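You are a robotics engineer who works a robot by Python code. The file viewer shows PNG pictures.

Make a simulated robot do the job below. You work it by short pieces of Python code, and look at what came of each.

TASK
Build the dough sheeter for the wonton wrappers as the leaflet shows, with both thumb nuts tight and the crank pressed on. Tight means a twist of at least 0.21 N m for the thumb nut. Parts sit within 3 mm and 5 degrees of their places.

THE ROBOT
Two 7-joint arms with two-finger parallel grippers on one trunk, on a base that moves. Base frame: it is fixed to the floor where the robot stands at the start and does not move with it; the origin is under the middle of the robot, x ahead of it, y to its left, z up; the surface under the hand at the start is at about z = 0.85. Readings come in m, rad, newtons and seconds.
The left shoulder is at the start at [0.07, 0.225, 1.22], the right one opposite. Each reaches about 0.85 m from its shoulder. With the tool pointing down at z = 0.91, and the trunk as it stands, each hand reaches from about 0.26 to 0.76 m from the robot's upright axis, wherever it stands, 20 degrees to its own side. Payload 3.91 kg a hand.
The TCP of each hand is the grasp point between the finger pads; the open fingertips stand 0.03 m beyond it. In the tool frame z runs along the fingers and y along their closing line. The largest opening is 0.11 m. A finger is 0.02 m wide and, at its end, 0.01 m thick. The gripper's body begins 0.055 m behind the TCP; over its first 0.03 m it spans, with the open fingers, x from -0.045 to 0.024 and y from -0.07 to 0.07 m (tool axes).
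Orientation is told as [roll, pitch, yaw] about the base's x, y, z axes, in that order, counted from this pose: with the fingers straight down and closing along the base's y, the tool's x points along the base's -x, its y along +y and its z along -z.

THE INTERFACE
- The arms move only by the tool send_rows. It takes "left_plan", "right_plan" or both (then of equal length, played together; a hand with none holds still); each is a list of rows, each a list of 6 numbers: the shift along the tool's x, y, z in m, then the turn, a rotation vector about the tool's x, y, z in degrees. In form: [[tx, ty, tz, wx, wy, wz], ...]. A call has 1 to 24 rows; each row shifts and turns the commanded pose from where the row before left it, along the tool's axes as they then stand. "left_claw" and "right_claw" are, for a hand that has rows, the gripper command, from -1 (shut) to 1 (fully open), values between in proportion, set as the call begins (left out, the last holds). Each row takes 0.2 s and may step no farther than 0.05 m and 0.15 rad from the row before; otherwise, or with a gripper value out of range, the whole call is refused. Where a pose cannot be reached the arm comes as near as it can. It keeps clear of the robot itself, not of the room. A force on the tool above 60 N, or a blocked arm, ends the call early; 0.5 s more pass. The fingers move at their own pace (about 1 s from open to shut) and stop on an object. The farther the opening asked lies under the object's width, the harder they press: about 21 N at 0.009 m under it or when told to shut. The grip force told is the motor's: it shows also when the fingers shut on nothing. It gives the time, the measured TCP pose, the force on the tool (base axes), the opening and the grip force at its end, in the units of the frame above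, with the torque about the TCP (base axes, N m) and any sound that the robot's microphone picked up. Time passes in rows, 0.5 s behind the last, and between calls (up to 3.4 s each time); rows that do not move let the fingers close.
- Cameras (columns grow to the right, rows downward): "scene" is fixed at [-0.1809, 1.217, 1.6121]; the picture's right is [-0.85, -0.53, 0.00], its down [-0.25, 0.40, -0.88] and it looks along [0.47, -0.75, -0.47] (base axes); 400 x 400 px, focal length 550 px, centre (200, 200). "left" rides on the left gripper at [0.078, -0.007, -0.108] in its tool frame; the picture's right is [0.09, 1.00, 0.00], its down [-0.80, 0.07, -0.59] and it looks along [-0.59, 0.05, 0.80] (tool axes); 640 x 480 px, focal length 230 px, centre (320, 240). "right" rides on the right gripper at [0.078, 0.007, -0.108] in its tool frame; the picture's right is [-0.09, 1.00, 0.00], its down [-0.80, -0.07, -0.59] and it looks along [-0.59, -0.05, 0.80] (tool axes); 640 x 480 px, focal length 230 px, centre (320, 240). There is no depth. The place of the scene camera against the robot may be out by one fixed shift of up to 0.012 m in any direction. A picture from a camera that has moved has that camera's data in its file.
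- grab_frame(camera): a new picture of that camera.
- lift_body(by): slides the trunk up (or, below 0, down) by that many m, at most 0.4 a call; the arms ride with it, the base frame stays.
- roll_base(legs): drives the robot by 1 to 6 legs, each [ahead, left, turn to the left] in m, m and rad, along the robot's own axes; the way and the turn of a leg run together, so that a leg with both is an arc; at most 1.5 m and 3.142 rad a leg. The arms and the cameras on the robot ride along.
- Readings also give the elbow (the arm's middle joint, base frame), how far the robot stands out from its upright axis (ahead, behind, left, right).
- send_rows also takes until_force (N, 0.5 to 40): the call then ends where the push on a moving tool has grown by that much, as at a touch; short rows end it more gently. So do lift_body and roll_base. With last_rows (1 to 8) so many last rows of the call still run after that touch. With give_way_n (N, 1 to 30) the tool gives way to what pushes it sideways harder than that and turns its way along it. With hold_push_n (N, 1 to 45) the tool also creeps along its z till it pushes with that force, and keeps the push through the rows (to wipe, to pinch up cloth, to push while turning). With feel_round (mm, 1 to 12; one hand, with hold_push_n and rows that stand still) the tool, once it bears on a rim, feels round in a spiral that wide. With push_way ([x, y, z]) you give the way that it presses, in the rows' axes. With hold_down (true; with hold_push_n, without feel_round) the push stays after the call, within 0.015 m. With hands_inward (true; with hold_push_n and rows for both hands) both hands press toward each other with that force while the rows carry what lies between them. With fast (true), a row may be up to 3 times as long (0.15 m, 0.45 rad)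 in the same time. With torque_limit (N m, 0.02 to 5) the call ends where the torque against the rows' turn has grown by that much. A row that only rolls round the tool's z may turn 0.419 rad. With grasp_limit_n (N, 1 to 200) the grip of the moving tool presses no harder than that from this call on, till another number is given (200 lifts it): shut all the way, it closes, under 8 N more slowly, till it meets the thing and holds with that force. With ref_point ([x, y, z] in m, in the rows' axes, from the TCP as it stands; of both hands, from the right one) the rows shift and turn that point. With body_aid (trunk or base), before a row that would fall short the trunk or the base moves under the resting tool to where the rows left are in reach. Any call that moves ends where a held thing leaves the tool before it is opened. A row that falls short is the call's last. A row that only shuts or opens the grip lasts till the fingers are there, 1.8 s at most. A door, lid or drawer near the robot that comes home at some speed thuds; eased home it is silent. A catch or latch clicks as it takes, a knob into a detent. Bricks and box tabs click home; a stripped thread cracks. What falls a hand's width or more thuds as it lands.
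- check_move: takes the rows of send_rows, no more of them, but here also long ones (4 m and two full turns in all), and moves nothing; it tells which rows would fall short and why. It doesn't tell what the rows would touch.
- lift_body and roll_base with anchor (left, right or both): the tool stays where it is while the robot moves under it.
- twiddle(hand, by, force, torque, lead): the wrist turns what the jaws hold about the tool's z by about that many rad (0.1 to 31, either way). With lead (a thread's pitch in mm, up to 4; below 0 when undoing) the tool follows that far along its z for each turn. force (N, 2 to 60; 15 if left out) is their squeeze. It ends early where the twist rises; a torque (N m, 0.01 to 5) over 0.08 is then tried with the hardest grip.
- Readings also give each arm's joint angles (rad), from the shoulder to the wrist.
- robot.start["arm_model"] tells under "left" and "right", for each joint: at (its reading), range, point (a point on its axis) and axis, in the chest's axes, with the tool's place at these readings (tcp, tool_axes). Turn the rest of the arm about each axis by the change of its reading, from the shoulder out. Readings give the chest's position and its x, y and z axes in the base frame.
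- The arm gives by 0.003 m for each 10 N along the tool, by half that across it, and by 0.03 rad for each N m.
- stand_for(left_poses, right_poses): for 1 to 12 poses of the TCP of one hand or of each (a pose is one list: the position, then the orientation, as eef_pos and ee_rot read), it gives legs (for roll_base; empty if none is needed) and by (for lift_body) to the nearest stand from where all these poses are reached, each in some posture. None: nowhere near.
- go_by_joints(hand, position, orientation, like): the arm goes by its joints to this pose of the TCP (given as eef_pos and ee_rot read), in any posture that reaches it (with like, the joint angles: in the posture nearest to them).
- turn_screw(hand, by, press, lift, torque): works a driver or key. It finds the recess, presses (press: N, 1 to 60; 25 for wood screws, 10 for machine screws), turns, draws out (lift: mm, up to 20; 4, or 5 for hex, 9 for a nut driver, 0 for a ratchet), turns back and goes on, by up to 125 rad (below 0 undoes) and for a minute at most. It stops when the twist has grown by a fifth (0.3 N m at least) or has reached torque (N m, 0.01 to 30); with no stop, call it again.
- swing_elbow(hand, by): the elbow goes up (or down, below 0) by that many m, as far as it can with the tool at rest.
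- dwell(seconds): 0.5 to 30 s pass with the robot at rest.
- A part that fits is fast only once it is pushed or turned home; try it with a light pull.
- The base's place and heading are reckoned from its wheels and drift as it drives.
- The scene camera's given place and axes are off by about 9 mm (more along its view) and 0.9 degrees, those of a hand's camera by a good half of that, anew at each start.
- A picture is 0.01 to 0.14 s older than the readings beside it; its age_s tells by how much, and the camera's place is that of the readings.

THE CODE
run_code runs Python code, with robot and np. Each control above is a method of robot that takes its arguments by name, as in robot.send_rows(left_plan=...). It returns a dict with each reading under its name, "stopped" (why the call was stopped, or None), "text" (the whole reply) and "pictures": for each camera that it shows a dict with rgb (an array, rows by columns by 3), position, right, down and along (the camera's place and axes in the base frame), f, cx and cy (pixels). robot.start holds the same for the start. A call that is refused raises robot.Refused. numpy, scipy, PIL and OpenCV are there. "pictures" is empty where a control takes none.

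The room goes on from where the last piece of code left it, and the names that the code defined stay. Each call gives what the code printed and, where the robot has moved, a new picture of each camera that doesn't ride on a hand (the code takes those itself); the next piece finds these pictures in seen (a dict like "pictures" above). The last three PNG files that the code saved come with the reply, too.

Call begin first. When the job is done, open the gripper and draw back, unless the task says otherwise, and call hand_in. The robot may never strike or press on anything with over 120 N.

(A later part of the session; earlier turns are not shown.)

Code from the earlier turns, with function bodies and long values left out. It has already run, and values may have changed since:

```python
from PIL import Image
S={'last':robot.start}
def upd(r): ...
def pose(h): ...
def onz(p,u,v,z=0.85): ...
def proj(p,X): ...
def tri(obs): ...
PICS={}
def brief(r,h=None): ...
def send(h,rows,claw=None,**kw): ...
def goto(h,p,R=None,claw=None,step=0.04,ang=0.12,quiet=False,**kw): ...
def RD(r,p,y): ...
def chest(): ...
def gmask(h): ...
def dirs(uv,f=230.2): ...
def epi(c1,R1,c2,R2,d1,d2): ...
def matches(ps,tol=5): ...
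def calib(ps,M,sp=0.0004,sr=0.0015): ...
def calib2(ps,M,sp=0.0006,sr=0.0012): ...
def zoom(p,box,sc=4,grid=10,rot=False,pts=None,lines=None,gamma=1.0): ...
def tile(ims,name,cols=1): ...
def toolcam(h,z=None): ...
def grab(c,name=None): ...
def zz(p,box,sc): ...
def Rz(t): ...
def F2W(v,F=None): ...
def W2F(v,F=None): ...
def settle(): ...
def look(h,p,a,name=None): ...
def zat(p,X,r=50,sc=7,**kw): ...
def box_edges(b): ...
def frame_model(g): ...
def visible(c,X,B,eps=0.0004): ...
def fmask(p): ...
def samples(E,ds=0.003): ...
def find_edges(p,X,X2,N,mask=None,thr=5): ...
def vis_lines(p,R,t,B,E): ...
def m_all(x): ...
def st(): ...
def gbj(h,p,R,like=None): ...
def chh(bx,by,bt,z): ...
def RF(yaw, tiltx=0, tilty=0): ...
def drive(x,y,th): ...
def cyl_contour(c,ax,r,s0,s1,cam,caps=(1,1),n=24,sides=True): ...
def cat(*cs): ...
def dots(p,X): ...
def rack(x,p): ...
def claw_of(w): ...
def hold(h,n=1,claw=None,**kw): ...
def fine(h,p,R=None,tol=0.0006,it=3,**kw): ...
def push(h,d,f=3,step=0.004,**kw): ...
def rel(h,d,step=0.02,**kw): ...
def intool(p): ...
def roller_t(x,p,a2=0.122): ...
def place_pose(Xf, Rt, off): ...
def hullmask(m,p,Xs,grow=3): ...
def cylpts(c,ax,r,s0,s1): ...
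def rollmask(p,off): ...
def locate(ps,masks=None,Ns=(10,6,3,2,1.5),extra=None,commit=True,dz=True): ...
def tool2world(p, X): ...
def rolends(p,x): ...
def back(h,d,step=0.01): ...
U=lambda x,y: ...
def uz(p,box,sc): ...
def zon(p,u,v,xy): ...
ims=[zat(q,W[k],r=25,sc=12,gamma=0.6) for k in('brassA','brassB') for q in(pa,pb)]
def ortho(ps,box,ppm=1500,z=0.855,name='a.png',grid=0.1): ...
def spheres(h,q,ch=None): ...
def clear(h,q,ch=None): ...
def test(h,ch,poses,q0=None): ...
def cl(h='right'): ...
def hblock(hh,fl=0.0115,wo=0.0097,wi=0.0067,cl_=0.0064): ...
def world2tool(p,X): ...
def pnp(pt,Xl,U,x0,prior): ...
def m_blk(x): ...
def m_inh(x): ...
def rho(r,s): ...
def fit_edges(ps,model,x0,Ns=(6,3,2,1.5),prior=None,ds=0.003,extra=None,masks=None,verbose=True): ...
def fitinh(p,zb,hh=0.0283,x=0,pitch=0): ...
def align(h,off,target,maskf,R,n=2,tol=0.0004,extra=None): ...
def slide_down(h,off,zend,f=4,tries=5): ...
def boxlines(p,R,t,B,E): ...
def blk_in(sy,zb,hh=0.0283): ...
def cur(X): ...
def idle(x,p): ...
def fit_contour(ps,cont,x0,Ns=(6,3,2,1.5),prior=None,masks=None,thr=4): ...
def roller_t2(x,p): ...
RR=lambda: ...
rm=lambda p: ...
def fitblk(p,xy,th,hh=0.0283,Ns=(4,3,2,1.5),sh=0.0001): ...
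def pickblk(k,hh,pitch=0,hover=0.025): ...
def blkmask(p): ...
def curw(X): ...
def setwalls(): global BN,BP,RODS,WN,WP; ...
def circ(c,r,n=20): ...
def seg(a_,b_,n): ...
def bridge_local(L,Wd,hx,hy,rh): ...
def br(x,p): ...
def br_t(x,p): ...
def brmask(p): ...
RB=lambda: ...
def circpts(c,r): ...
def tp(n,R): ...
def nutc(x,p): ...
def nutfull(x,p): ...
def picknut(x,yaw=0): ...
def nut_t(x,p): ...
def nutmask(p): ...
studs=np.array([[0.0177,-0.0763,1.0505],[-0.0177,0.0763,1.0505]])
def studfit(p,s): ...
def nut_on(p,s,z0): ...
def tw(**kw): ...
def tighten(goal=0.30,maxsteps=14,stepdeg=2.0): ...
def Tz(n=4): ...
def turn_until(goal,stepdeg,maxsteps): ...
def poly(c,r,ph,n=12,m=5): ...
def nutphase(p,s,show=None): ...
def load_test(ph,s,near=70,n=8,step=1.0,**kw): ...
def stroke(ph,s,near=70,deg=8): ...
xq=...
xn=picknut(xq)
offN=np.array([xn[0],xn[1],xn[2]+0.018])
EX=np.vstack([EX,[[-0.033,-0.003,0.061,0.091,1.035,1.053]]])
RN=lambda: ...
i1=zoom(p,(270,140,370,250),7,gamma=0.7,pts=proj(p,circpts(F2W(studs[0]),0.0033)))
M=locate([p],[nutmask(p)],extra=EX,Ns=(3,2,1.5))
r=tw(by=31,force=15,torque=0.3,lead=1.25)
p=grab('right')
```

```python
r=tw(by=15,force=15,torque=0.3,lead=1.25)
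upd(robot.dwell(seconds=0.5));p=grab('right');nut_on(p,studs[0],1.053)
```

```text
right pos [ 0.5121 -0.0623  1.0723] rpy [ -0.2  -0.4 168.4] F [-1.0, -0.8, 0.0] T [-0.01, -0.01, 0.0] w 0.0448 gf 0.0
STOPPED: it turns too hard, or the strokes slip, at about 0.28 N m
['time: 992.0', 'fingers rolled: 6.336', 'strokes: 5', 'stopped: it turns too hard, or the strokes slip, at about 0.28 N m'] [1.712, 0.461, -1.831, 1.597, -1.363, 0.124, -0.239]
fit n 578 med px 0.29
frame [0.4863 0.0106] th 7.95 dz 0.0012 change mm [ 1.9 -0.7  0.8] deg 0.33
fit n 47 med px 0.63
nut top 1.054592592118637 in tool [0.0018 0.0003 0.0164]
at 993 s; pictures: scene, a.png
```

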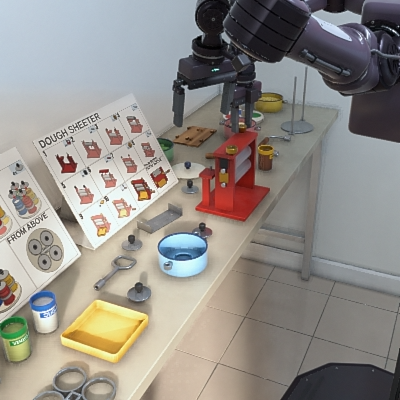

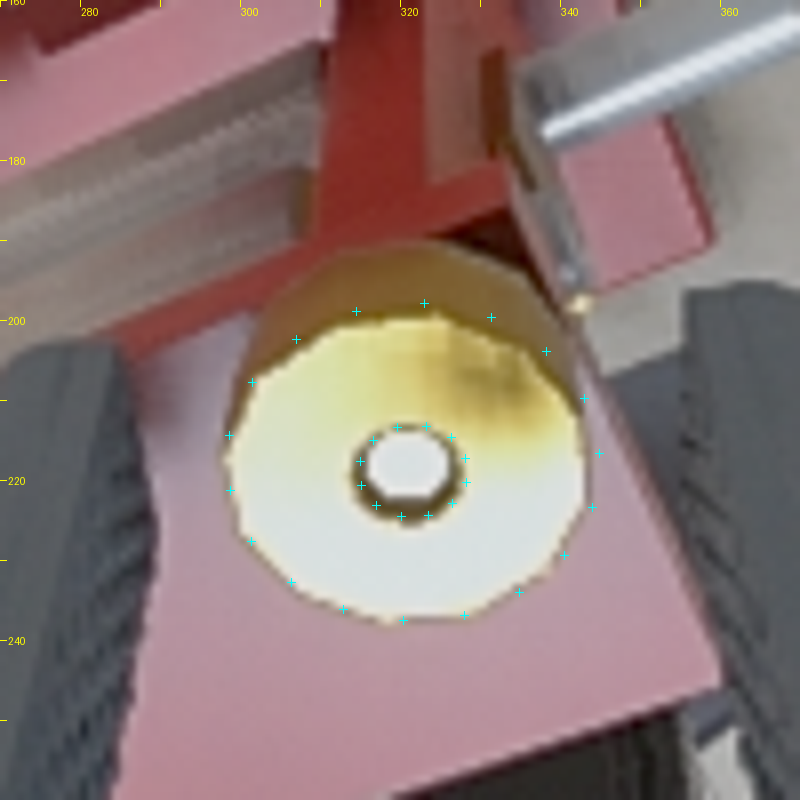

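```python
fine('right',place_pose(studs[0]*[1,1,0]+[0,0,1.036],RF(90),[0,0,0.034]),RF(90),ang=0.14)
upd(robot.dwell(seconds=0.5));p=grab('right');ph,cc=nutphase(p,studs[0],'a.png')
t=world2tool(p,cc);send('right',[[float(t[0]),float(t[1]),0,0,0,0]])
y=ph-15+30*round((100-(ph-15))/30);goto('right',pose('right')[0],RD(0,0,y))
print('T0',Tz(6));r=hold('right',6,-1);brief(r,'right')
for k in range(20):
    r=send('right',[[0,0,0,0,0,1]]*4);T=(r['right_wrist_torque'][2]+2*Tz(2))/3
    print(k,'T %.3f'%T,'yaw %.1f'%np.degrees(r['right_ee_rot'][2]),'w',r['right_grip_width'],r['right_force'],r['stopped'] or '')
    if r['right_grip_width']>0.029 or T>0.31: break
hold('right',4,claw_of(0.042));upd(robot.dwell(seconds=0.5));p=grab('right');ph,cc=nutphase(p,studs[0],'a.png')
```

```text
right pos [ 0.5143 -0.0626  1.0713] rpy [-0.2  0.2 98. ] F [0.0, -0.4, 0.7] T [-0.01, 0.01, 0.0] w 0.0448 gf 0.0
fit n 48 med px 0.19
corner angle 4.8 amp 0.17 mm centre in tool [-0.0012  0.0013  0.0183]
right pos [ 0.5124 -0.0601  1.0715] rpy [  0.2  -0.1 110. ] F [0.7, 0.9, 0.1] T [0.01, 0.0, 0.0] w 0.0448 gf 0.0
T0 0.011666666666666665
right pos [ 0.5115 -0.061   1.0723] rpy [  0.3  -0.2 109.8] F [1.2, -0.6, 2.8] T [-0.08, 0.09, -0.01] w 0.0284 gf 21.0
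0 T 0.207 yaw 106.3 w 0.0284 [-0.8, -1.0, 1.1] 
1 T 0.230 yaw 102.1 w 0.0284 [1.5, -1.1, 1.7] 
2 T 0.253 yaw 98.3 w 0.0284 [-0.3, -0.6, 2.3] 
3 T 0.287 yaw 94.4 w 0.0284 [-0.4, -1.4, 0.2] 
4 T 0.233 yaw 90.4 w 0.0284 [-2.2, -1.3, 0.9] 
5 T 0.227 yaw 86.4 w 0.0285 [-0.1, -1.2, 1.8] 
6 T 0.297 yaw 82.3 w 0.0286 [1.7, -0.1, -0.1] 
7 T 0.287 yaw 78.2 w 0.0286 [2.4, 0.4, 1.3] 
8 T 0.287 yaw 74.6 w 0.0284 [0.0, 0.2, 1.9] 
9 T 0.247 yaw 70.2 w 0.0289 [1.8, -0.2, 1.0] 
10 T 0.217 yaw 66.2 w 0.029 [1.8, -0.1, 0.8] 
11 T 0.223 yaw 62.4 w 0.0294 [2.2, -0.2, -0.9] 
fit n 48 med px 0.15
corner angle 29.8 amp 0.17 mm centre in tool [-0.0003 -0.0002  0.0187]
at 1024 s; pictures: scene, a.png
```

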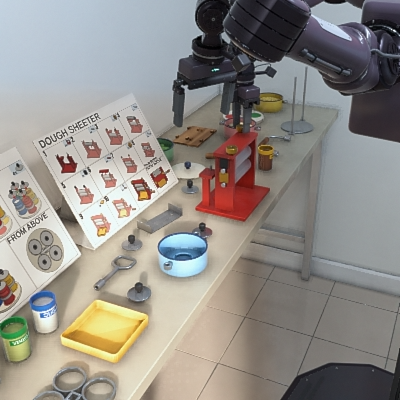

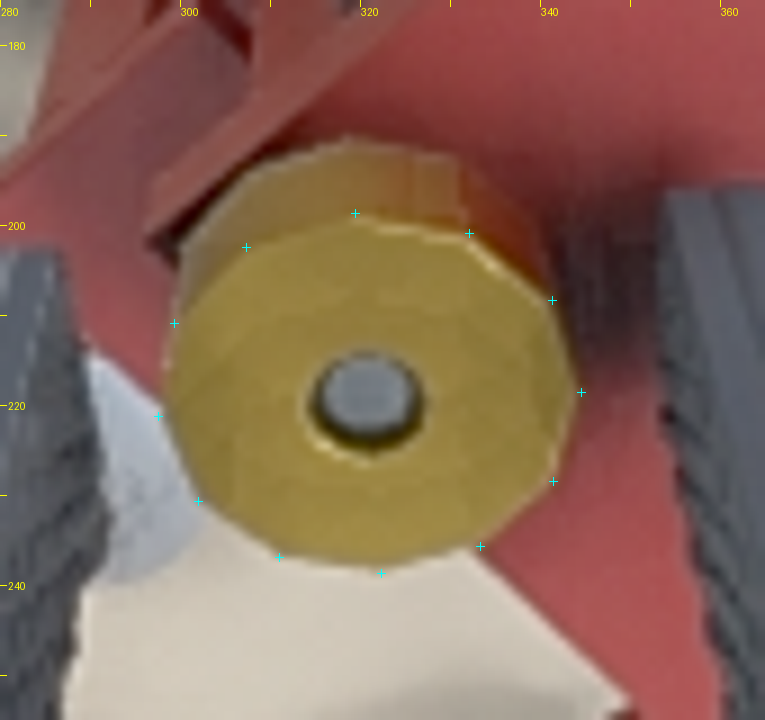

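```python
import inspect
st()
```

```text
left [0.3881 0.3219 1.2436] [  0.3 -10.  -19.7] q [2.824, 1.192, -2.379, 2.309, -1.47, 0.436, 2.227] el [0.1363, 0.54, 1.4715]
right [ 0.5131 -0.0603  1.0727] [ 0.3 -0.1 61.5] q [1.81, 0.431, -1.97, 1.616, -1.258, 0.208, 1.669] el [0.3551, -0.2916, 1.4153]
base [0.0116, 0.0408, -0.002] chest [0.0172, 0.0416, 1.3584] out [0.563, 0.265, 0.576, 0.407]
at 1024 s; pictures: none, as the robot has not moved
```

```python
for k in range(2):
    ph,adv=stroke(ph,studs[0],near=70,deg=10)
```

```text
fit n 47 med px 0.11
corner angle 25.3 amp 0.18 mm centre in tool [-0.0002  0.0003  0.0183]
T [(0.23, 0.0287), (0.237, 0.0285), (0.283, 0.029), (0.253, 0.0287), (0.13, 0.0289)] advance 4.5 []
fit n 48 med px 0.16
corner angle 20.9 amp 0.18 mm centre in tool [-0.0006 -0.0002  0.0192]
T [(0.237, 0.0286), (0.277, 0.0286), (0.34, 0.0286), (0.28, 0.0289), (0.253, 0.0286)] advance 4.4 []
at 1049 s; pictures: scene, a.png
```

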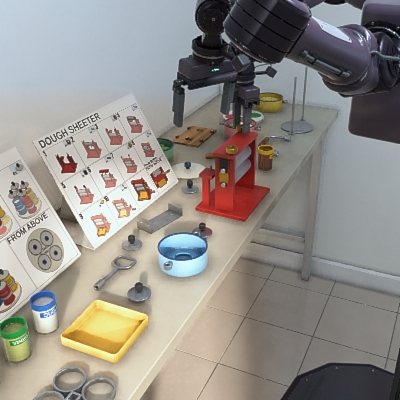

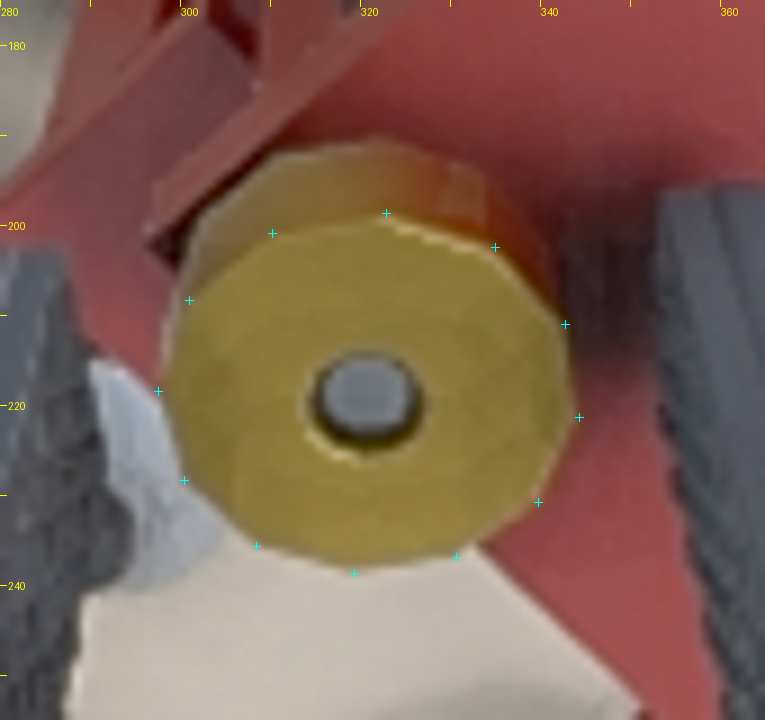

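```python
rel('right',[0,0,0.06])
c=F2W(studs[1]*[1,1,0]+[0,0,1.053]);print(c)
goto('right',[c[0],c[1],1.13],RD(0,0,70))
upd(robot.dwell(seconds=0.5));p=grab('right')
M=locate([p],[fmask(p)],extra=EX,Ns=(3,2,1.5))
ph1,cc1=nutphase(p,studs[1],None);print(cc1)
Image.fromarray(np.asarray(p['rgb']).astype(np.uint8)).resize((1280,960)).save('a.png')
```

```text
right pos [ 0.5125 -0.0614  1.1318] rpy [-0.1  0.2 60.5] F [0.1, -0.1, 0.0] T [0.04, -0.01, 0.02] w 0.0421 gf 0.0
[0.4582 0.0838 1.0542]
right pos [0.4588 0.0851 1.1322] rpy [ 0.  -0.2 69.6] F [-0.5, -0.2, 0.2] T [0.02, 0.03, -0.03] w 0.0421 gf 0.1
fit n 294 med px 0.10
frame [0.4847 0.0119] th 7.73 dz 0.0004 change mm [-1.6  1.2 -0.7] deg -0.22
fit n 47 med px 0.23
corner angle 2.6 amp 0.10 mm centre in tool [ 0.0015 -0.0001  0.0795]
[0.4572 0.0854 1.0534]
at 1052 s; pictures: scene, a.png
```

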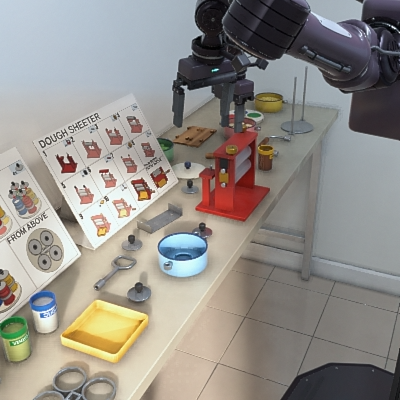

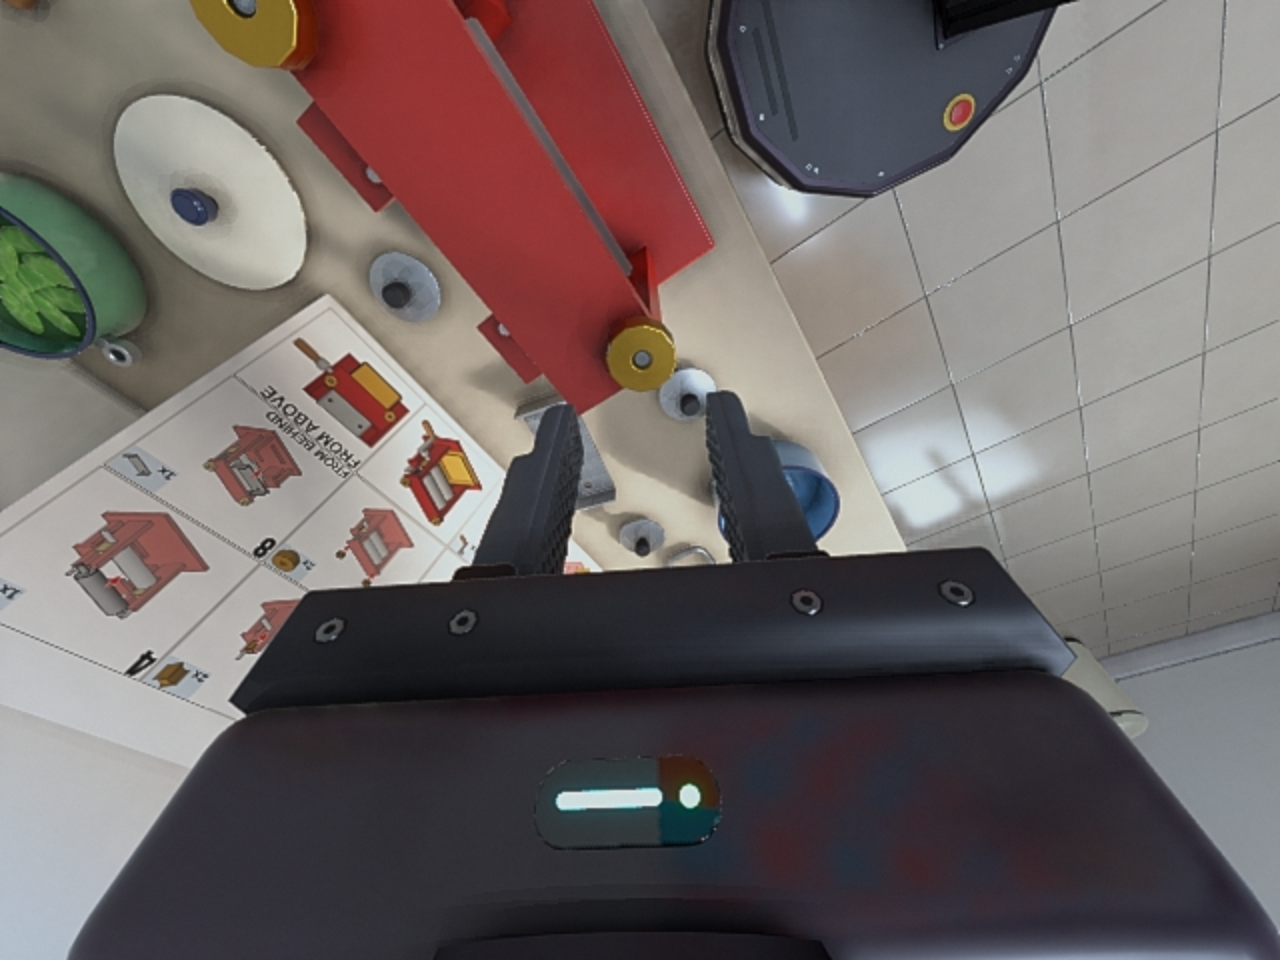

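```python
fine('right',[cc1[0],cc1[1],1.095],RD(0,0,70))
upd(robot.dwell(seconds=0.5));p=grab('right');ph1,cc1=nutphase(p,studs[1],None);print(cc1)
goto('right',[cc1[0],cc1[1],1.095],RD(0,0,70))
r=push('right',[0,0,1.0725-1.095],f=4)
upd(robot.dwell(seconds=0.5));p=grab('right');ph1,cc1=nutphase(p,studs[1],'a.png');print(cc1,pose('right')[0])
```

```text
right pos [0.4574 0.085  1.0952] rpy [-0.2  0.1 70.1] F [-0.3, -1.1, 0.6] T [0.0, 0.01, -0.01] w 0.0421 gf 0.2
fit n 47 med px 0.18
corner angle 2.4 amp 0.18 mm centre in tool [ 0.0006 -0.0005  0.0422]
[0.4574 0.0847 1.0534]
right pos [0.4578 0.0849 1.0958] rpy [ 0.1 -0.1 69.7] F [-0.5, 0.6, 0.4] T [-0.03, 0.05, 0.04] w 0.0421 gf 0.1
right pos [0.4577 0.0862 1.0738] rpy [ 0.1 -0.1 69.7] F [0.5, 0.6, 0.0] T [0.0, 0.0, 0.0] w 0.0421 gf 0.0
fit n 48 med px 0.24
corner angle 1.9 amp 0.18 mm centre in tool [ 0.001  -0.0002  0.0202]
[0.4578 0.0854 1.0534] [0.4576 0.0863 1.0739]
at 1057 s; pictures: scene, a.png
```

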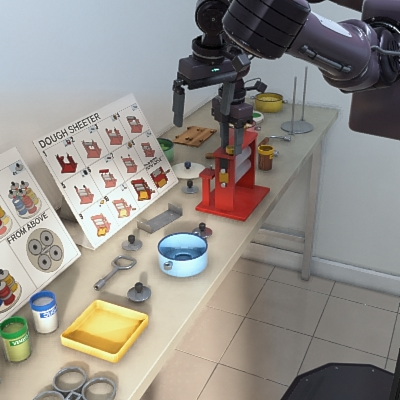

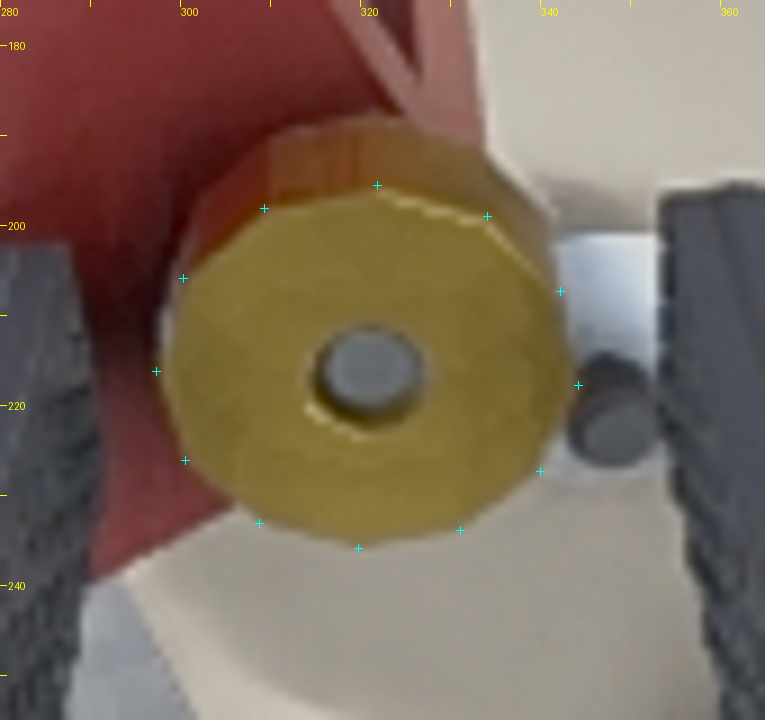

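```python
fine('right',[cc1[0],cc1[1],1.0725])
for k in range(2):
    ph1,adv=stroke(ph1,studs[1],near=70,deg=10)
```

```text
right pos [0.4574 0.0855 1.073 ] rpy [ 0.1 -0.1 69.7] F [1.5, -0.3, -0.1] T [0.0, 0.0, -0.02] w 0.0421 gf 0.1
fit n 48 med px 0.17
corner angle 28.8 amp 0.18 mm centre in tool [ 0.0004 -0.0001  0.0201]
T [(0.267, 0.0286), (0.26, 0.0284), (0.273, 0.0286), (0.263, 0.0286), (0.26, 0.029)] advance 3.1 []
fit n 47 med px 0.17
corner angle 25.6 amp 0.17 mm centre in tool [ 0.0001 -0.0007  0.0207]
T [(0.247, 0.0285), (0.303, 0.0286), (0.26, 0.0288), (0.247, 0.0287), (0.23, 0.0288)] advance 3.1 []
at 1084 s; pictures: scene, a.png
```

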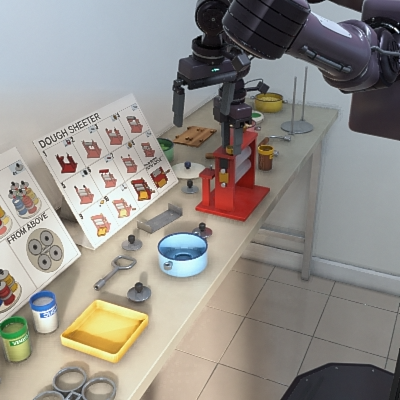

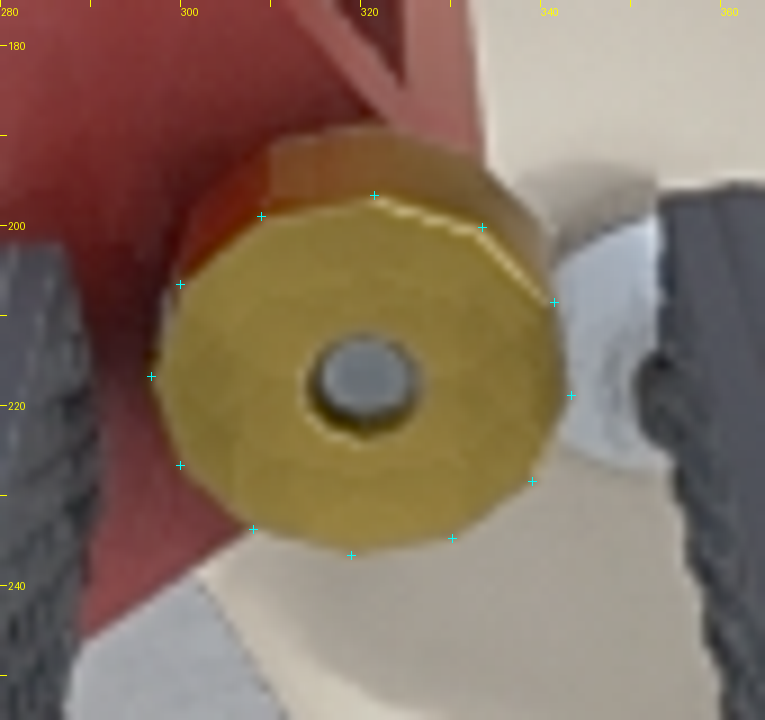

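```python
rel('right',[0,0,0.09])
print(list(PICS.keys()))
for i,k in enumerate(['leafd0','leafd1']):
    p=PICS[k];im=Image.fromarray(np.asarray(p['rgb']).astype(np.uint8)).crop((0,0,640,290)).rotate(180).resize((1920,870),Image.BICUBIC);im.save('ab'[i]+'.png')
```

```text
right pos [0.4578 0.0851 1.1633] rpy [-0.1  0.2 63.8] F [-0.5, 0.2, -0.3] T [-0.01, 0.03, -0.01] w 0.042 gf 0.1
['L0', 'R0', 'leaf1', 'leafc0', 'leafc1', 'leafd0', 'leafd1', 'sl1', 'sr1', 'cr0', 'cr1', 'cr2', 'cr3', 'cr4', 'cr5', 'cr6', 'cr7', 'cr8', 'cr9', 'cr10', 'cr11', 'cl0', 'cl1', 'cl2', 'cl3', 'cl4', 'cl5', 'cl6', 'cl7', 'cl8', 'cl9', 'cl10', 'cl11', 'blk1', 'blk2', 'rol1', 'rol2', 'rolA', 'rolB', 'hold1', 'ins1', 'ins2', 'far1', 'far2', 'hold2']
at 1085 s; pictures: scene, a.png, b.png
```

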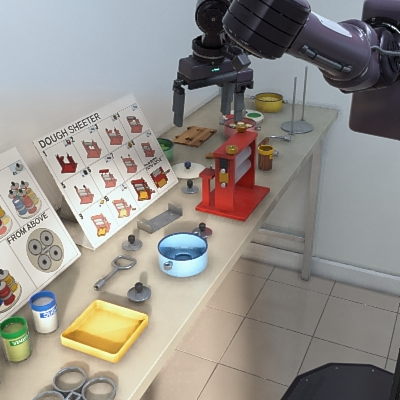

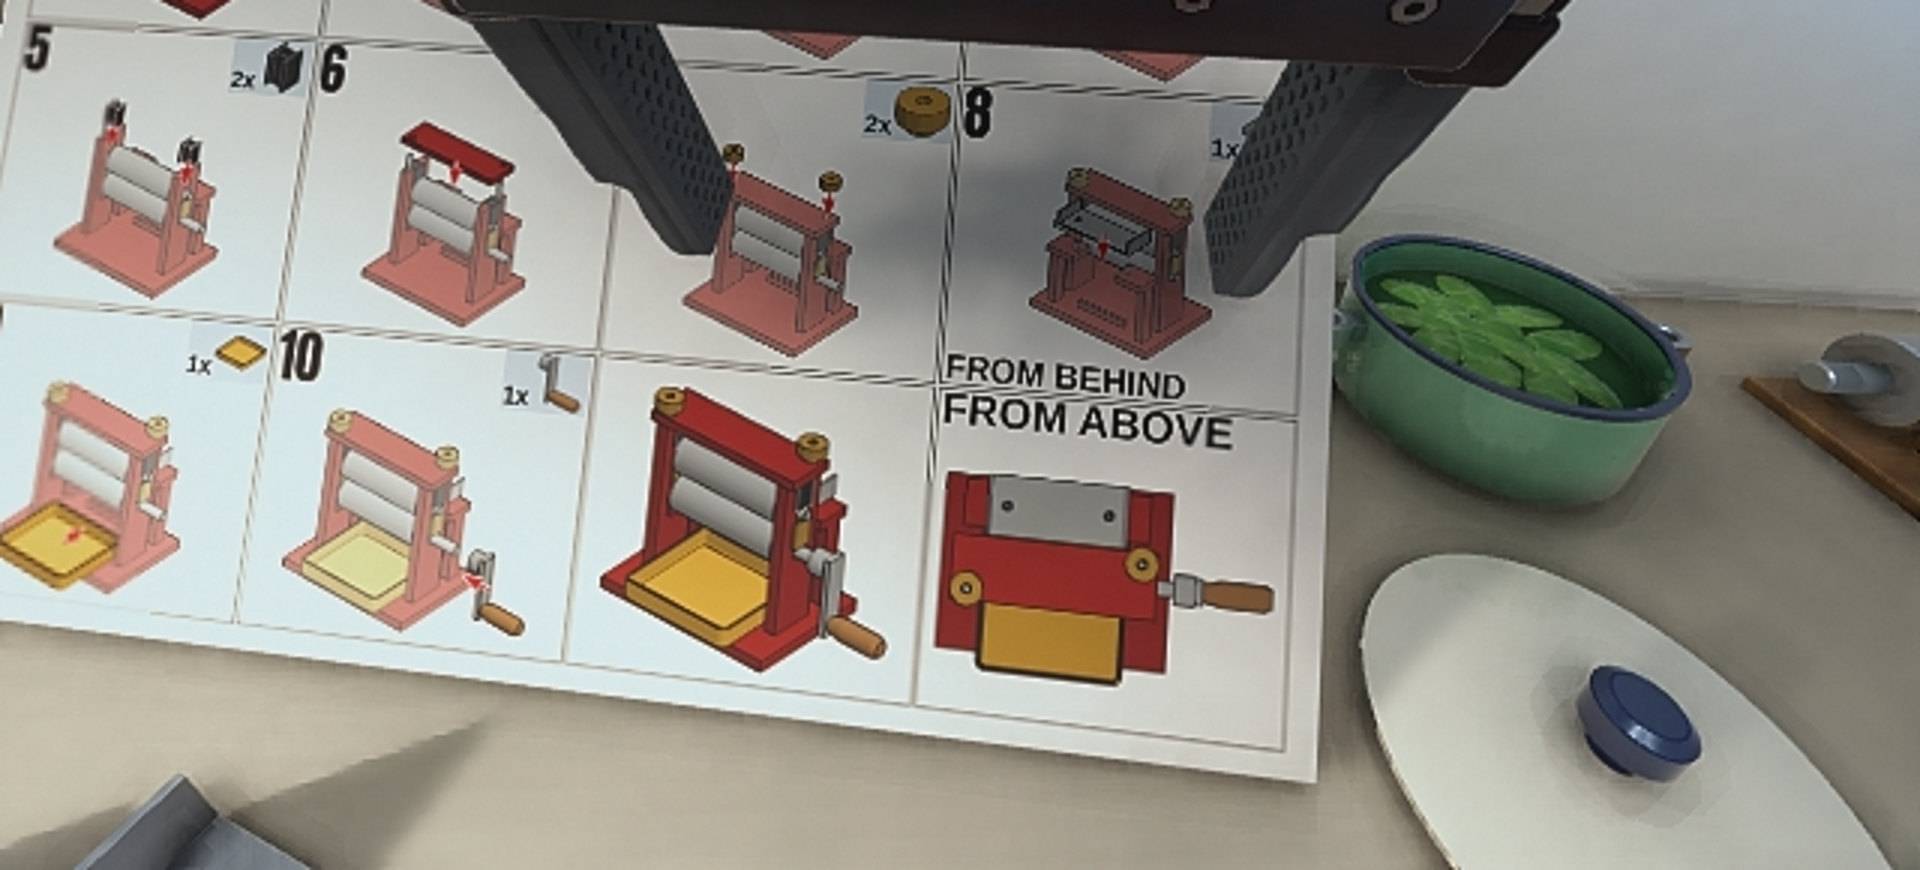

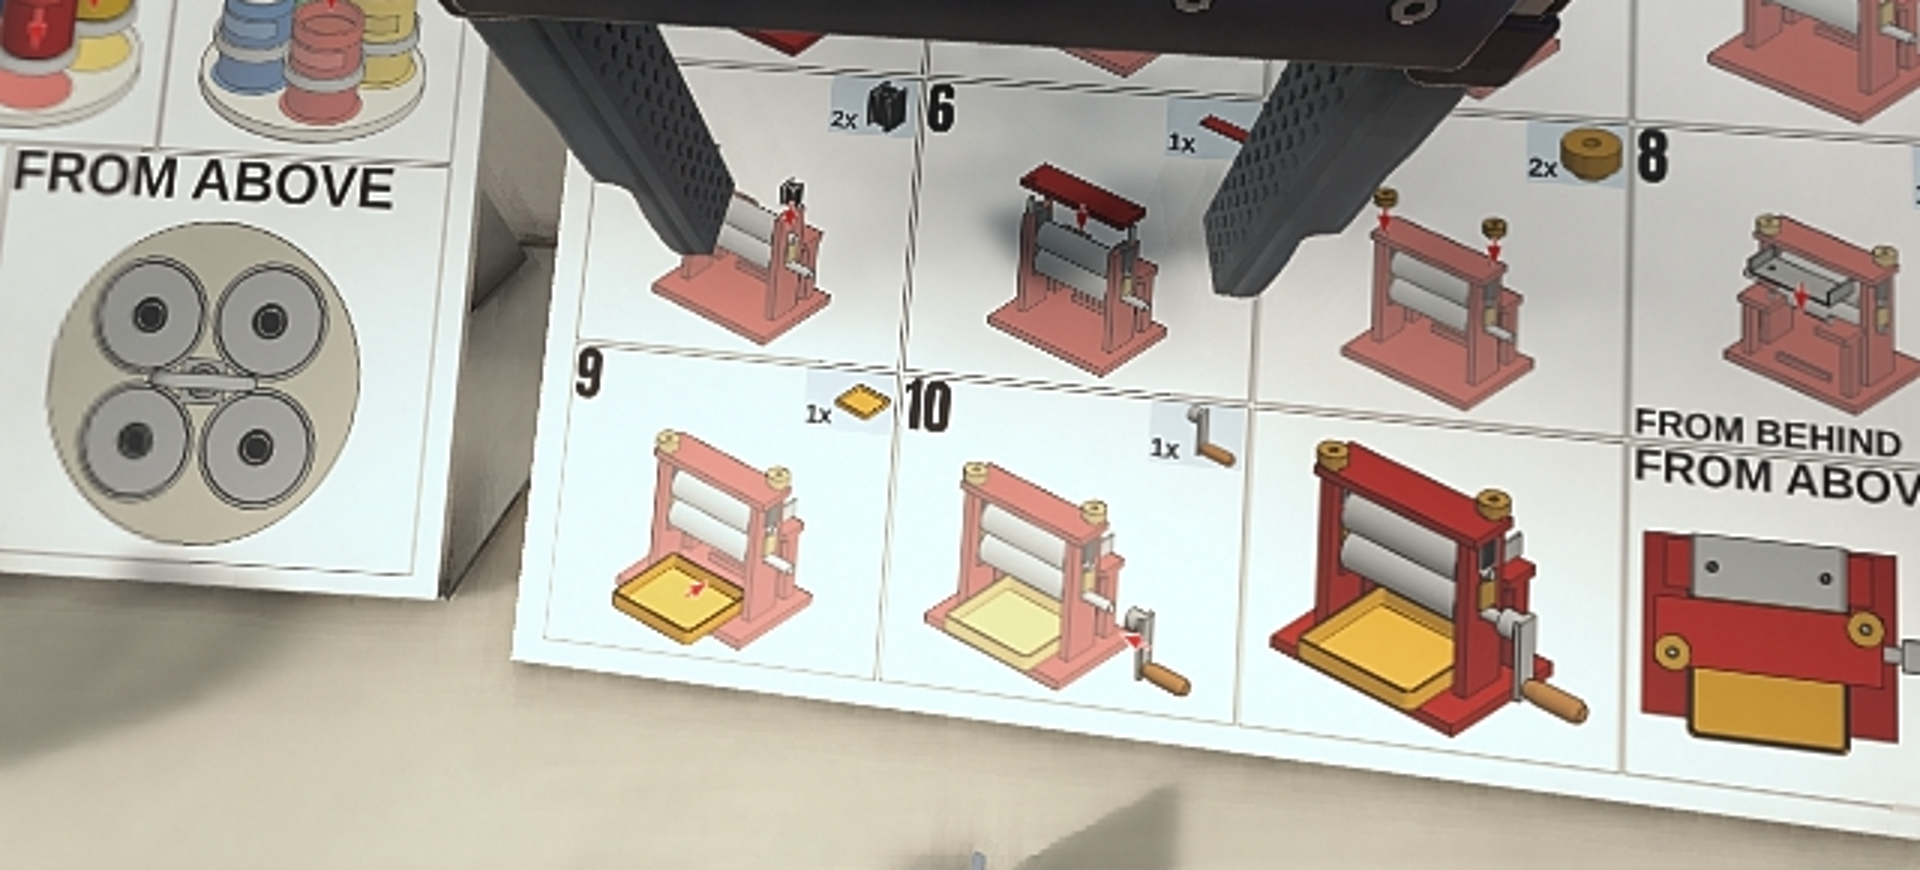

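```python
goto('right',[0.42,-0.16,1.22],RD(0,0,30))
Pp=cur([0.61,0.20,0.851]);print(Pp)
test('left',chest(),[([0.58,0.21,1.02],RD(0,0,0)),([0.60,0.21,0.90],RD(0,0,-12)),([0.60,0.26,0.895],RD(0,0,-12)),(F2W([0.056,0.06,1.0]),RF(0)),([0.56,0.21,0.98],RD(0,-10,-90))])
```

```text
right pos [ 0.4214 -0.1601  1.2179] rpy [ 0.4 -0.1 30.3] F [-0.4, 0.1, 0.3] T [0.03, 0.01, 0.02] w 0.042 gf 0.0
[0.5985 0.2139 0.8514]
    [0.58 0.21 1.02] err 0.000 m 0.26 [ 1.66  0.43 -2.01  1.25 -1.21  0.2   2.41] el [0.36 0.37 1.38] side 1.043(36) back 0.270(40) rod 0.692(42)
    [0.6  0.21 0.9 ] err 0.000 m 0.35 [ 1.33  0.26 -1.92  0.8  -1.11  0.11  1.97] el [0.37 0.32 1.29] side 1.035(37) back 0.242(41) rod 0.688(37)
    [0.6   0.26  0.895] err 0.000 m 0.41 [ 1.35  0.35 -1.99  0.83 -1.06  0.17  1.94] el [0.36 0.35 1.29] side 1.085(36) back 0.234(41) rod 0.738(36)
    [0.532 0.079 1.   ] err 0.000 m 0.19 [ 1.56  0.19 -1.91  1.28 -1.24  0.09  2.81] el [0.38 0.3  1.35] side 0.924(36) back 0.344(41) rod 0.561(42)
    [0.56 0.21 0.98] err 0.000 m 0.39 [ 1.52  0.58 -1.91  1.33 -1.08  0.17  0.78] el [0.34 0.41 1.34] side 1.072(40) back 0.276(47) rod 0.721(38)
at 1087 s; pictures: scene
```

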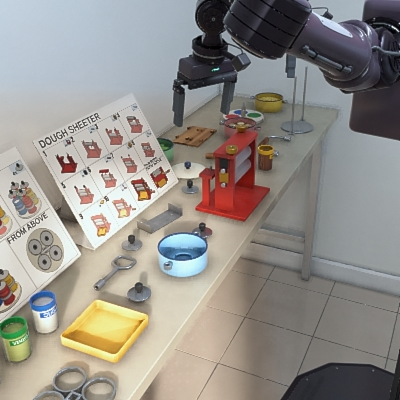

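```python
goto('left',[0.55,0.25,1.12],RD(0,0,-12))
pa=look('left',[0.595,0.215,0.95],(0,0,-12),'fp1')
zat(pa,Pp,r=90,sc=6).save('a.png')
pb=look('left',[0.59,0.225,0.95],(0,0,-80),'fp2')
zat(pb,Pp,r=90,sc=6).save('b.png')
```

```text
left pos [0.5491 0.2502 1.118 ] rpy [  0.1  -0.3 -12.4] F [0.7, -0.4, 0.4] T [0.02, 0.0, 0.01] w 0.1097 gf 0.1
left pos [0.5953 0.2142 0.953 ] rpy [  0.1   0.2 -11.7] F [0.1, 0.6, -0.7] T [0.01, 0.01, 0.01] w 0.1097 gf 0.1
box (228, 87, 408, 267) sc 6
left pos [0.5906 0.2253 0.9478] rpy [ -0.4  -0.2 -80.2] F [0.7, -0.7, -0.4] T [0.0, 0.02, -0.01] w 0.1097 gf 0.0
box (235, 97, 415, 277) sc 6
at 1095 s; pictures: scene, a.png, b.png
```

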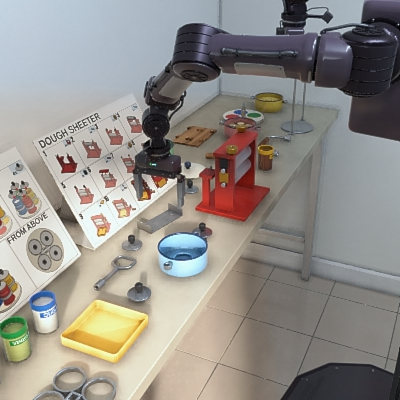

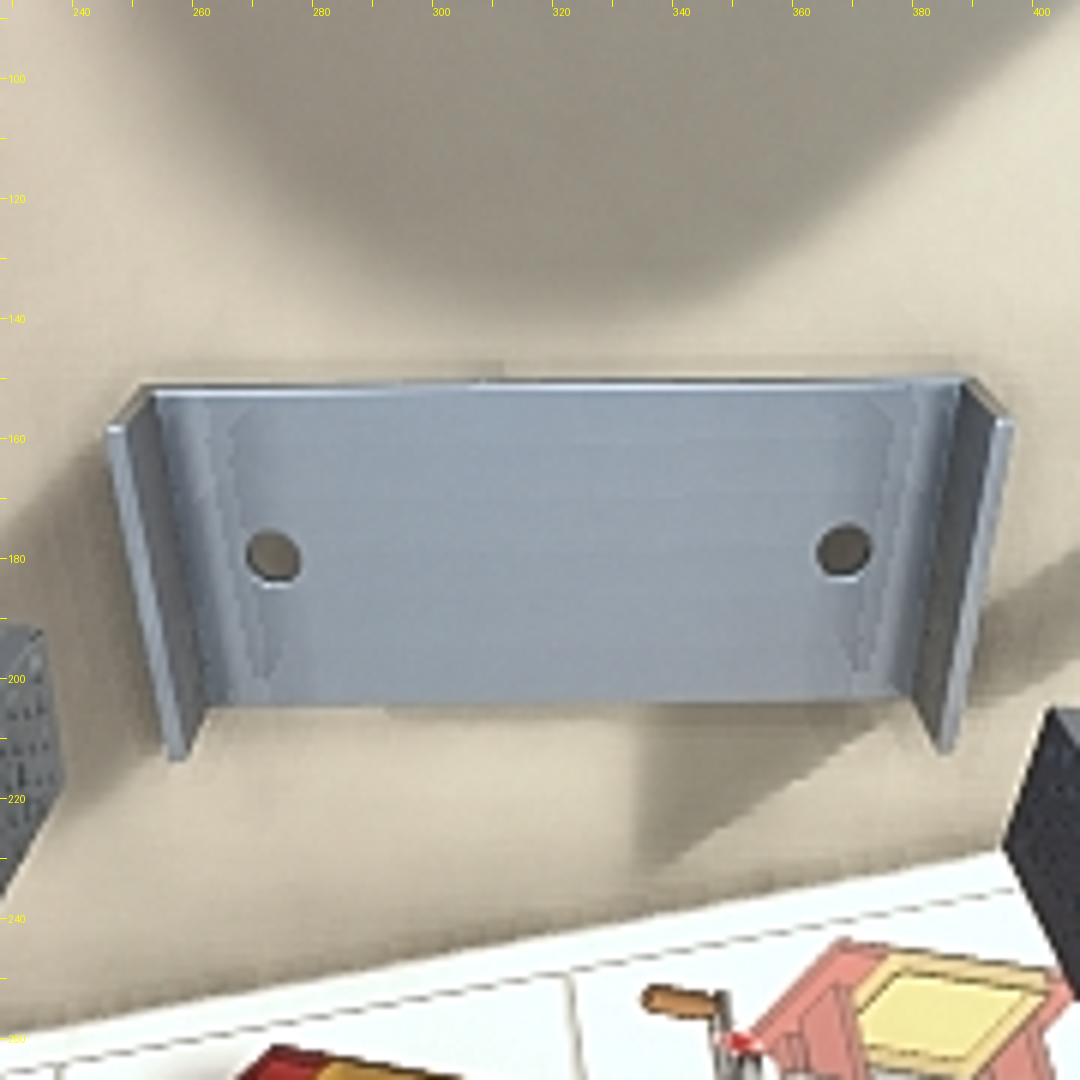

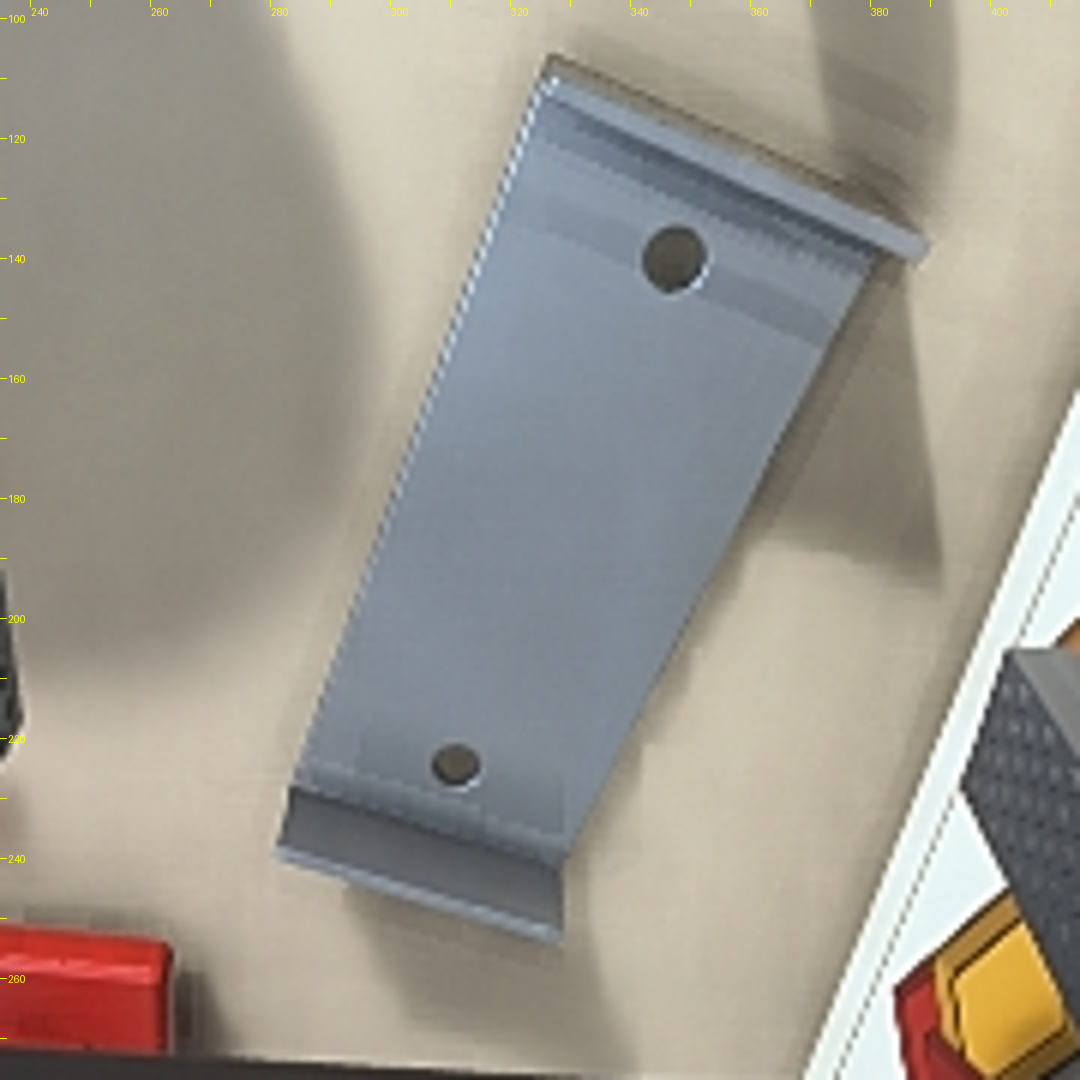

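```python
A=lambda x,y:(228+x/6,87+y/6);Bq=lambda x,y:(235+x/6,97+y/6)
for nm,a,b in [('hole R',(273,557),(456,765)),('hole L',(844,550),(675,259)),('top R near',(115,428),(280,852)),('top R far',(178,760),(560,940)),('top L near',(1005,420),(550,85)),('top L far',(947,752),(922,247))]:
    print(nm,*tri([(pa,*A(*a)),(pb,*Bq(*b))]))
def plate_geo(L,W,t,tw_,H):
    B=np.array([[-W/2,W/2,-L/2,L/2,0,t],[-W/2,W/2,L/2-tw_,L/2,0,H],[-W/2,W/2,-L/2,-L/2+tw_,0,H]])
    E=[]
    for x in(-W/2,W/2):
        E+= [((x,-L/2,0),(x,L/2,0)),((x,-L/2+tw_,t),(x,L/2-tw_,t))]
        for s in(-1,1):
            E+=[((x,s*L/2,0),(x,s*L/2,H)),((x,s*(L/2-tw_),t),(x,s*(L/2-tw_),H))]
    for s in(-1,1):
        E+=[((-W/2,s*L/2,H),(W/2,s*L/2,H)),((-W/2,s*(L/2-tw_),H),(W/2,s*(L/2-tw_),H)),((-W/2,s*(L/2-tw_),t),(W/2,s*(L/2-tw_),t)),((-W/2,s*L/2,0),(W/2,s*L/2,0))]
    return B,np.array(E)
c0=onz(pa,*A(558,553),0.854);print(c0)
def pm(x): return Rz(x[2]),np.array([x[0],x[1],x[3]]),*plate_geo(*x[4:9])
xp=fit_edges([pa,pb],pm,[c0[0],c0[1],np.radians(-12),0.851,0.122,0.054,0.0025,0.0025,0.018],Ns=(5,3,2,1.5),prior=np.array([.005,.005,.1,.002,.01,.01,.001,.001,.01]))
print(np.round(xp,4),np.degrees(xp[2]))
ims=[zat(p,Pp,r=90,sc=5,lines=vis_lines(p,*pm(xp))) for p in(pa,pb)];tile(ims).save('a.png')
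```

```text
hole R [0.5945 0.1711 0.8532] [[0.0, -0.0], [0.0, -0.0]]
hole L [0.6041 0.2607 0.8541] [[-0.0, 0.1], [-0.0, -0.1]]
top R near [0.5676 0.1584 0.8716] [[-0.1, 0.3], [-0.2, -0.2]]
top R far [0.618  0.1533 0.8732] [[-0.0, 0.1], [-0.1, -0.1]]
top L near [0.5803 0.2789 0.8737] [[0.0, -0.1], [0.1, 0.1]]
top L far [0.6307 0.2736 0.8737] [[0.2, -0.3], [0.3, 0.4]]
[0.5991 0.2159 0.854 ]
fit n 466 med px 0.18
[ 0.5991  0.2161 -0.1064  0.8535  0.118   0.0518  0.0016  0.0001  0.0196] -6.096655482182978
box (228, 87, 408, 267) sc 5
box (235, 97, 415, 277) sc 5
Traceback (most recent call last):
  File "code121", line 18, in <module>
    ims=[zat(p,Pp,r=90,sc=5,lines=vis_lines(p,*pm(xp))) for p in(pa,pb)];tile(ims).save('a.png')
                                                                         ~~~~^^^^^
TypeError: tile() missing 1 required positional argument: 'name'
at 1095 s; pictures: none, as the robot has not moved
```

```python
xp=fit_edges([pa,pb],pm,[0.5992,0.2160,np.radians(-6.0),0.851,0.124,0.052,0.003,0.003,0.0225],Ns=(1.5,1.2,1.2),prior=np.array([.002,.002,.02,.0005,.002,.002,.0003,.0003,.001]))
print(np.round(xp,4),np.degrees(xp[2]))
ims=[zat(p,Pp,r=90,sc=5,lines=vis_lines(p,*pm(xp))) for p in(pa,pb)];tile(ims,'a.png')
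for h_ in([0.5945,0.1711,0.8532],[0.6041,0.2607,0.8541]): print(Rz(xp[2]).T@(np.array(h_)-[xp[0],xp[1],xp[3]]))
```

```text
fit n 513 med px 0.16
[ 0.5993  0.2162 -0.108   0.8512  0.1235  0.0518  0.003   0.0028  0.022 ] -6.1897316432180105
box (228, 87, 408, 267) sc 5
box (235, 97, 415, 277) sc 5
[ 0.0001 -0.0453  0.002 ]
[-0.      0.0448  0.0029]
at 1095 s; pictures: a.png
```

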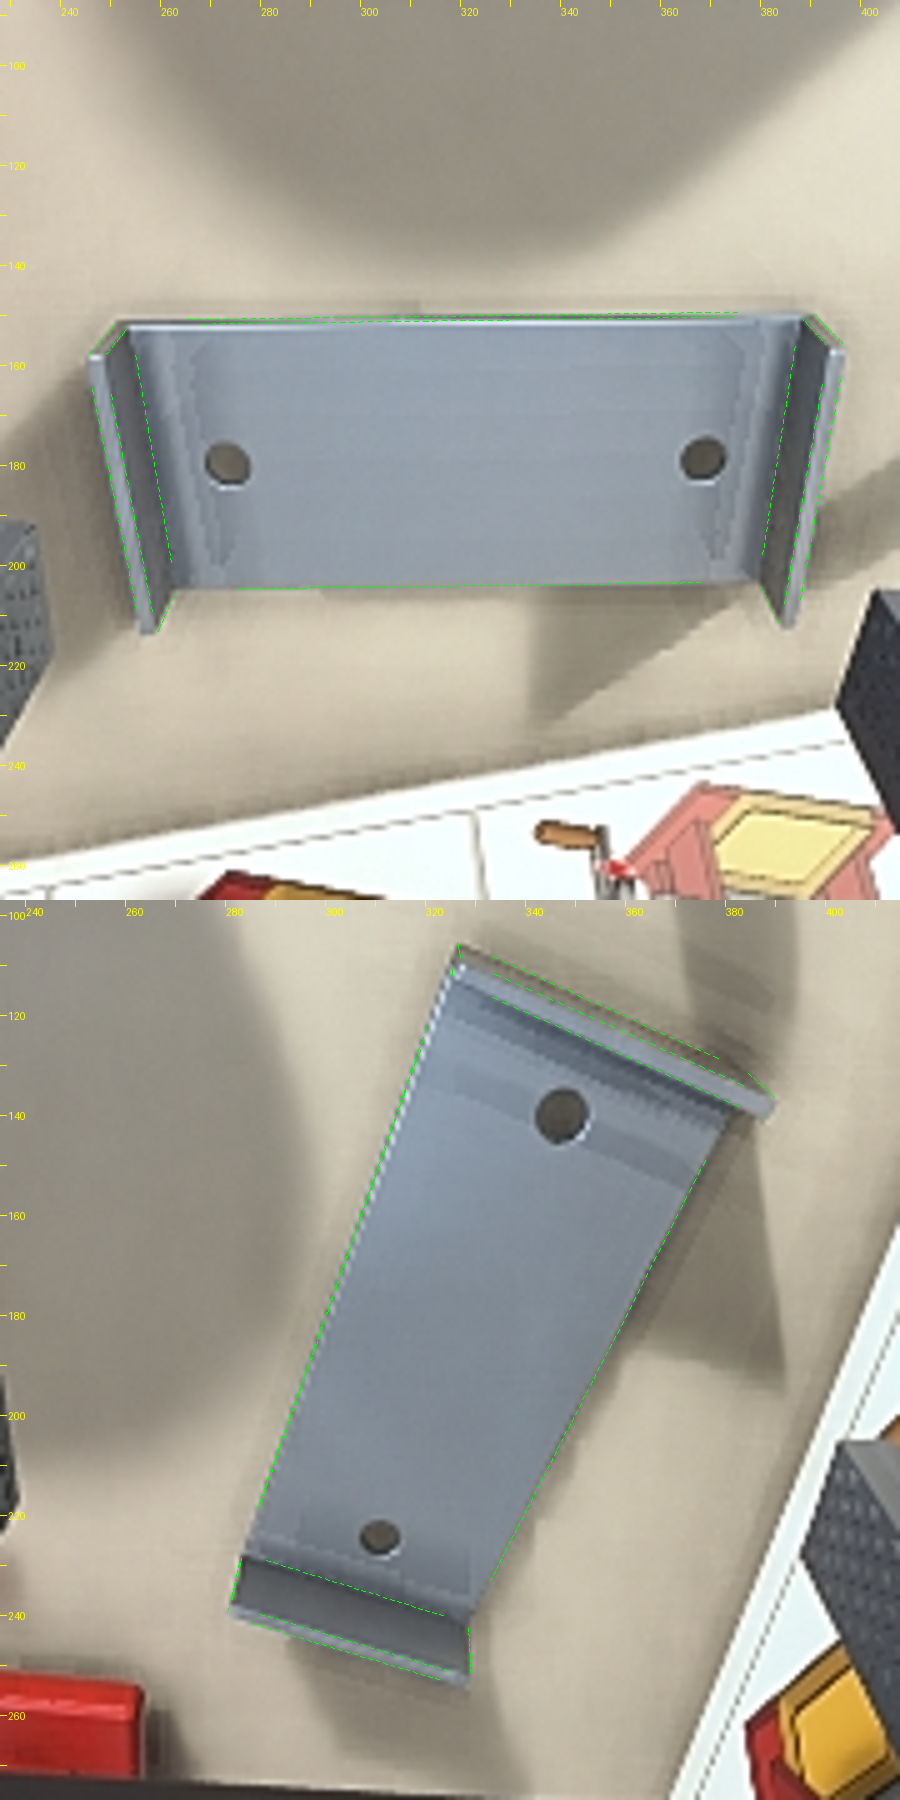

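```python
PG=plate_geo(0.1237,0.0518,0.003,0.003,0.022)
def pm2(x): return Rz(x[2]),np.array([x[0],x[1],x[3]]),*PG
xq=xp[:4].copy()
def gp(z): return np.r_[(Rz(xq[2])@[0.016,0.0603,0])[:2]+xq[:2],z]
goto('left',gp(0.96),RD(0,0,np.degrees(xq[2])),claw=claw_of(0.02))
fine('left',gp(0.915),RD(0,0,np.degrees(xq[2])))
upd(robot.dwell(seconds=0.5));p=grab('left','fp3')
xq=fit_edges([p],pm2,xq,Ns=(3,2,1.5),prior=np.array([.003,.003,.03,.0003]),masks=[fmask(p)]);print(xq,np.degrees(xq[2]),world2tool(p,gp(0.873)))
zoom(p,(160,110,400,280),6,lines=vis_lines(p,*pm2(xq))).save('a.png')
```

```text
left pos [0.6211 0.2749 0.9618] rpy [ 0.2 -0.2 -6.1] F [0.4, -0.6, -0.4] T [0.0, -0.01, 0.02] w 0.0199 gf 0.2
left pos [0.623  0.2749 0.9145] rpy [ 0.   0.  -6.6] F [-0.1, -0.3, -0.9] T [-0.01, 0.0, -0.02] w 0.0199 gf 0.1
fit n 248 med px 0.27
[ 0.6     0.2169 -0.1132  0.8512] -6.48318929281716 [-0.001  -0.      0.0421]
at 1101 s; pictures: scene, a.png
```

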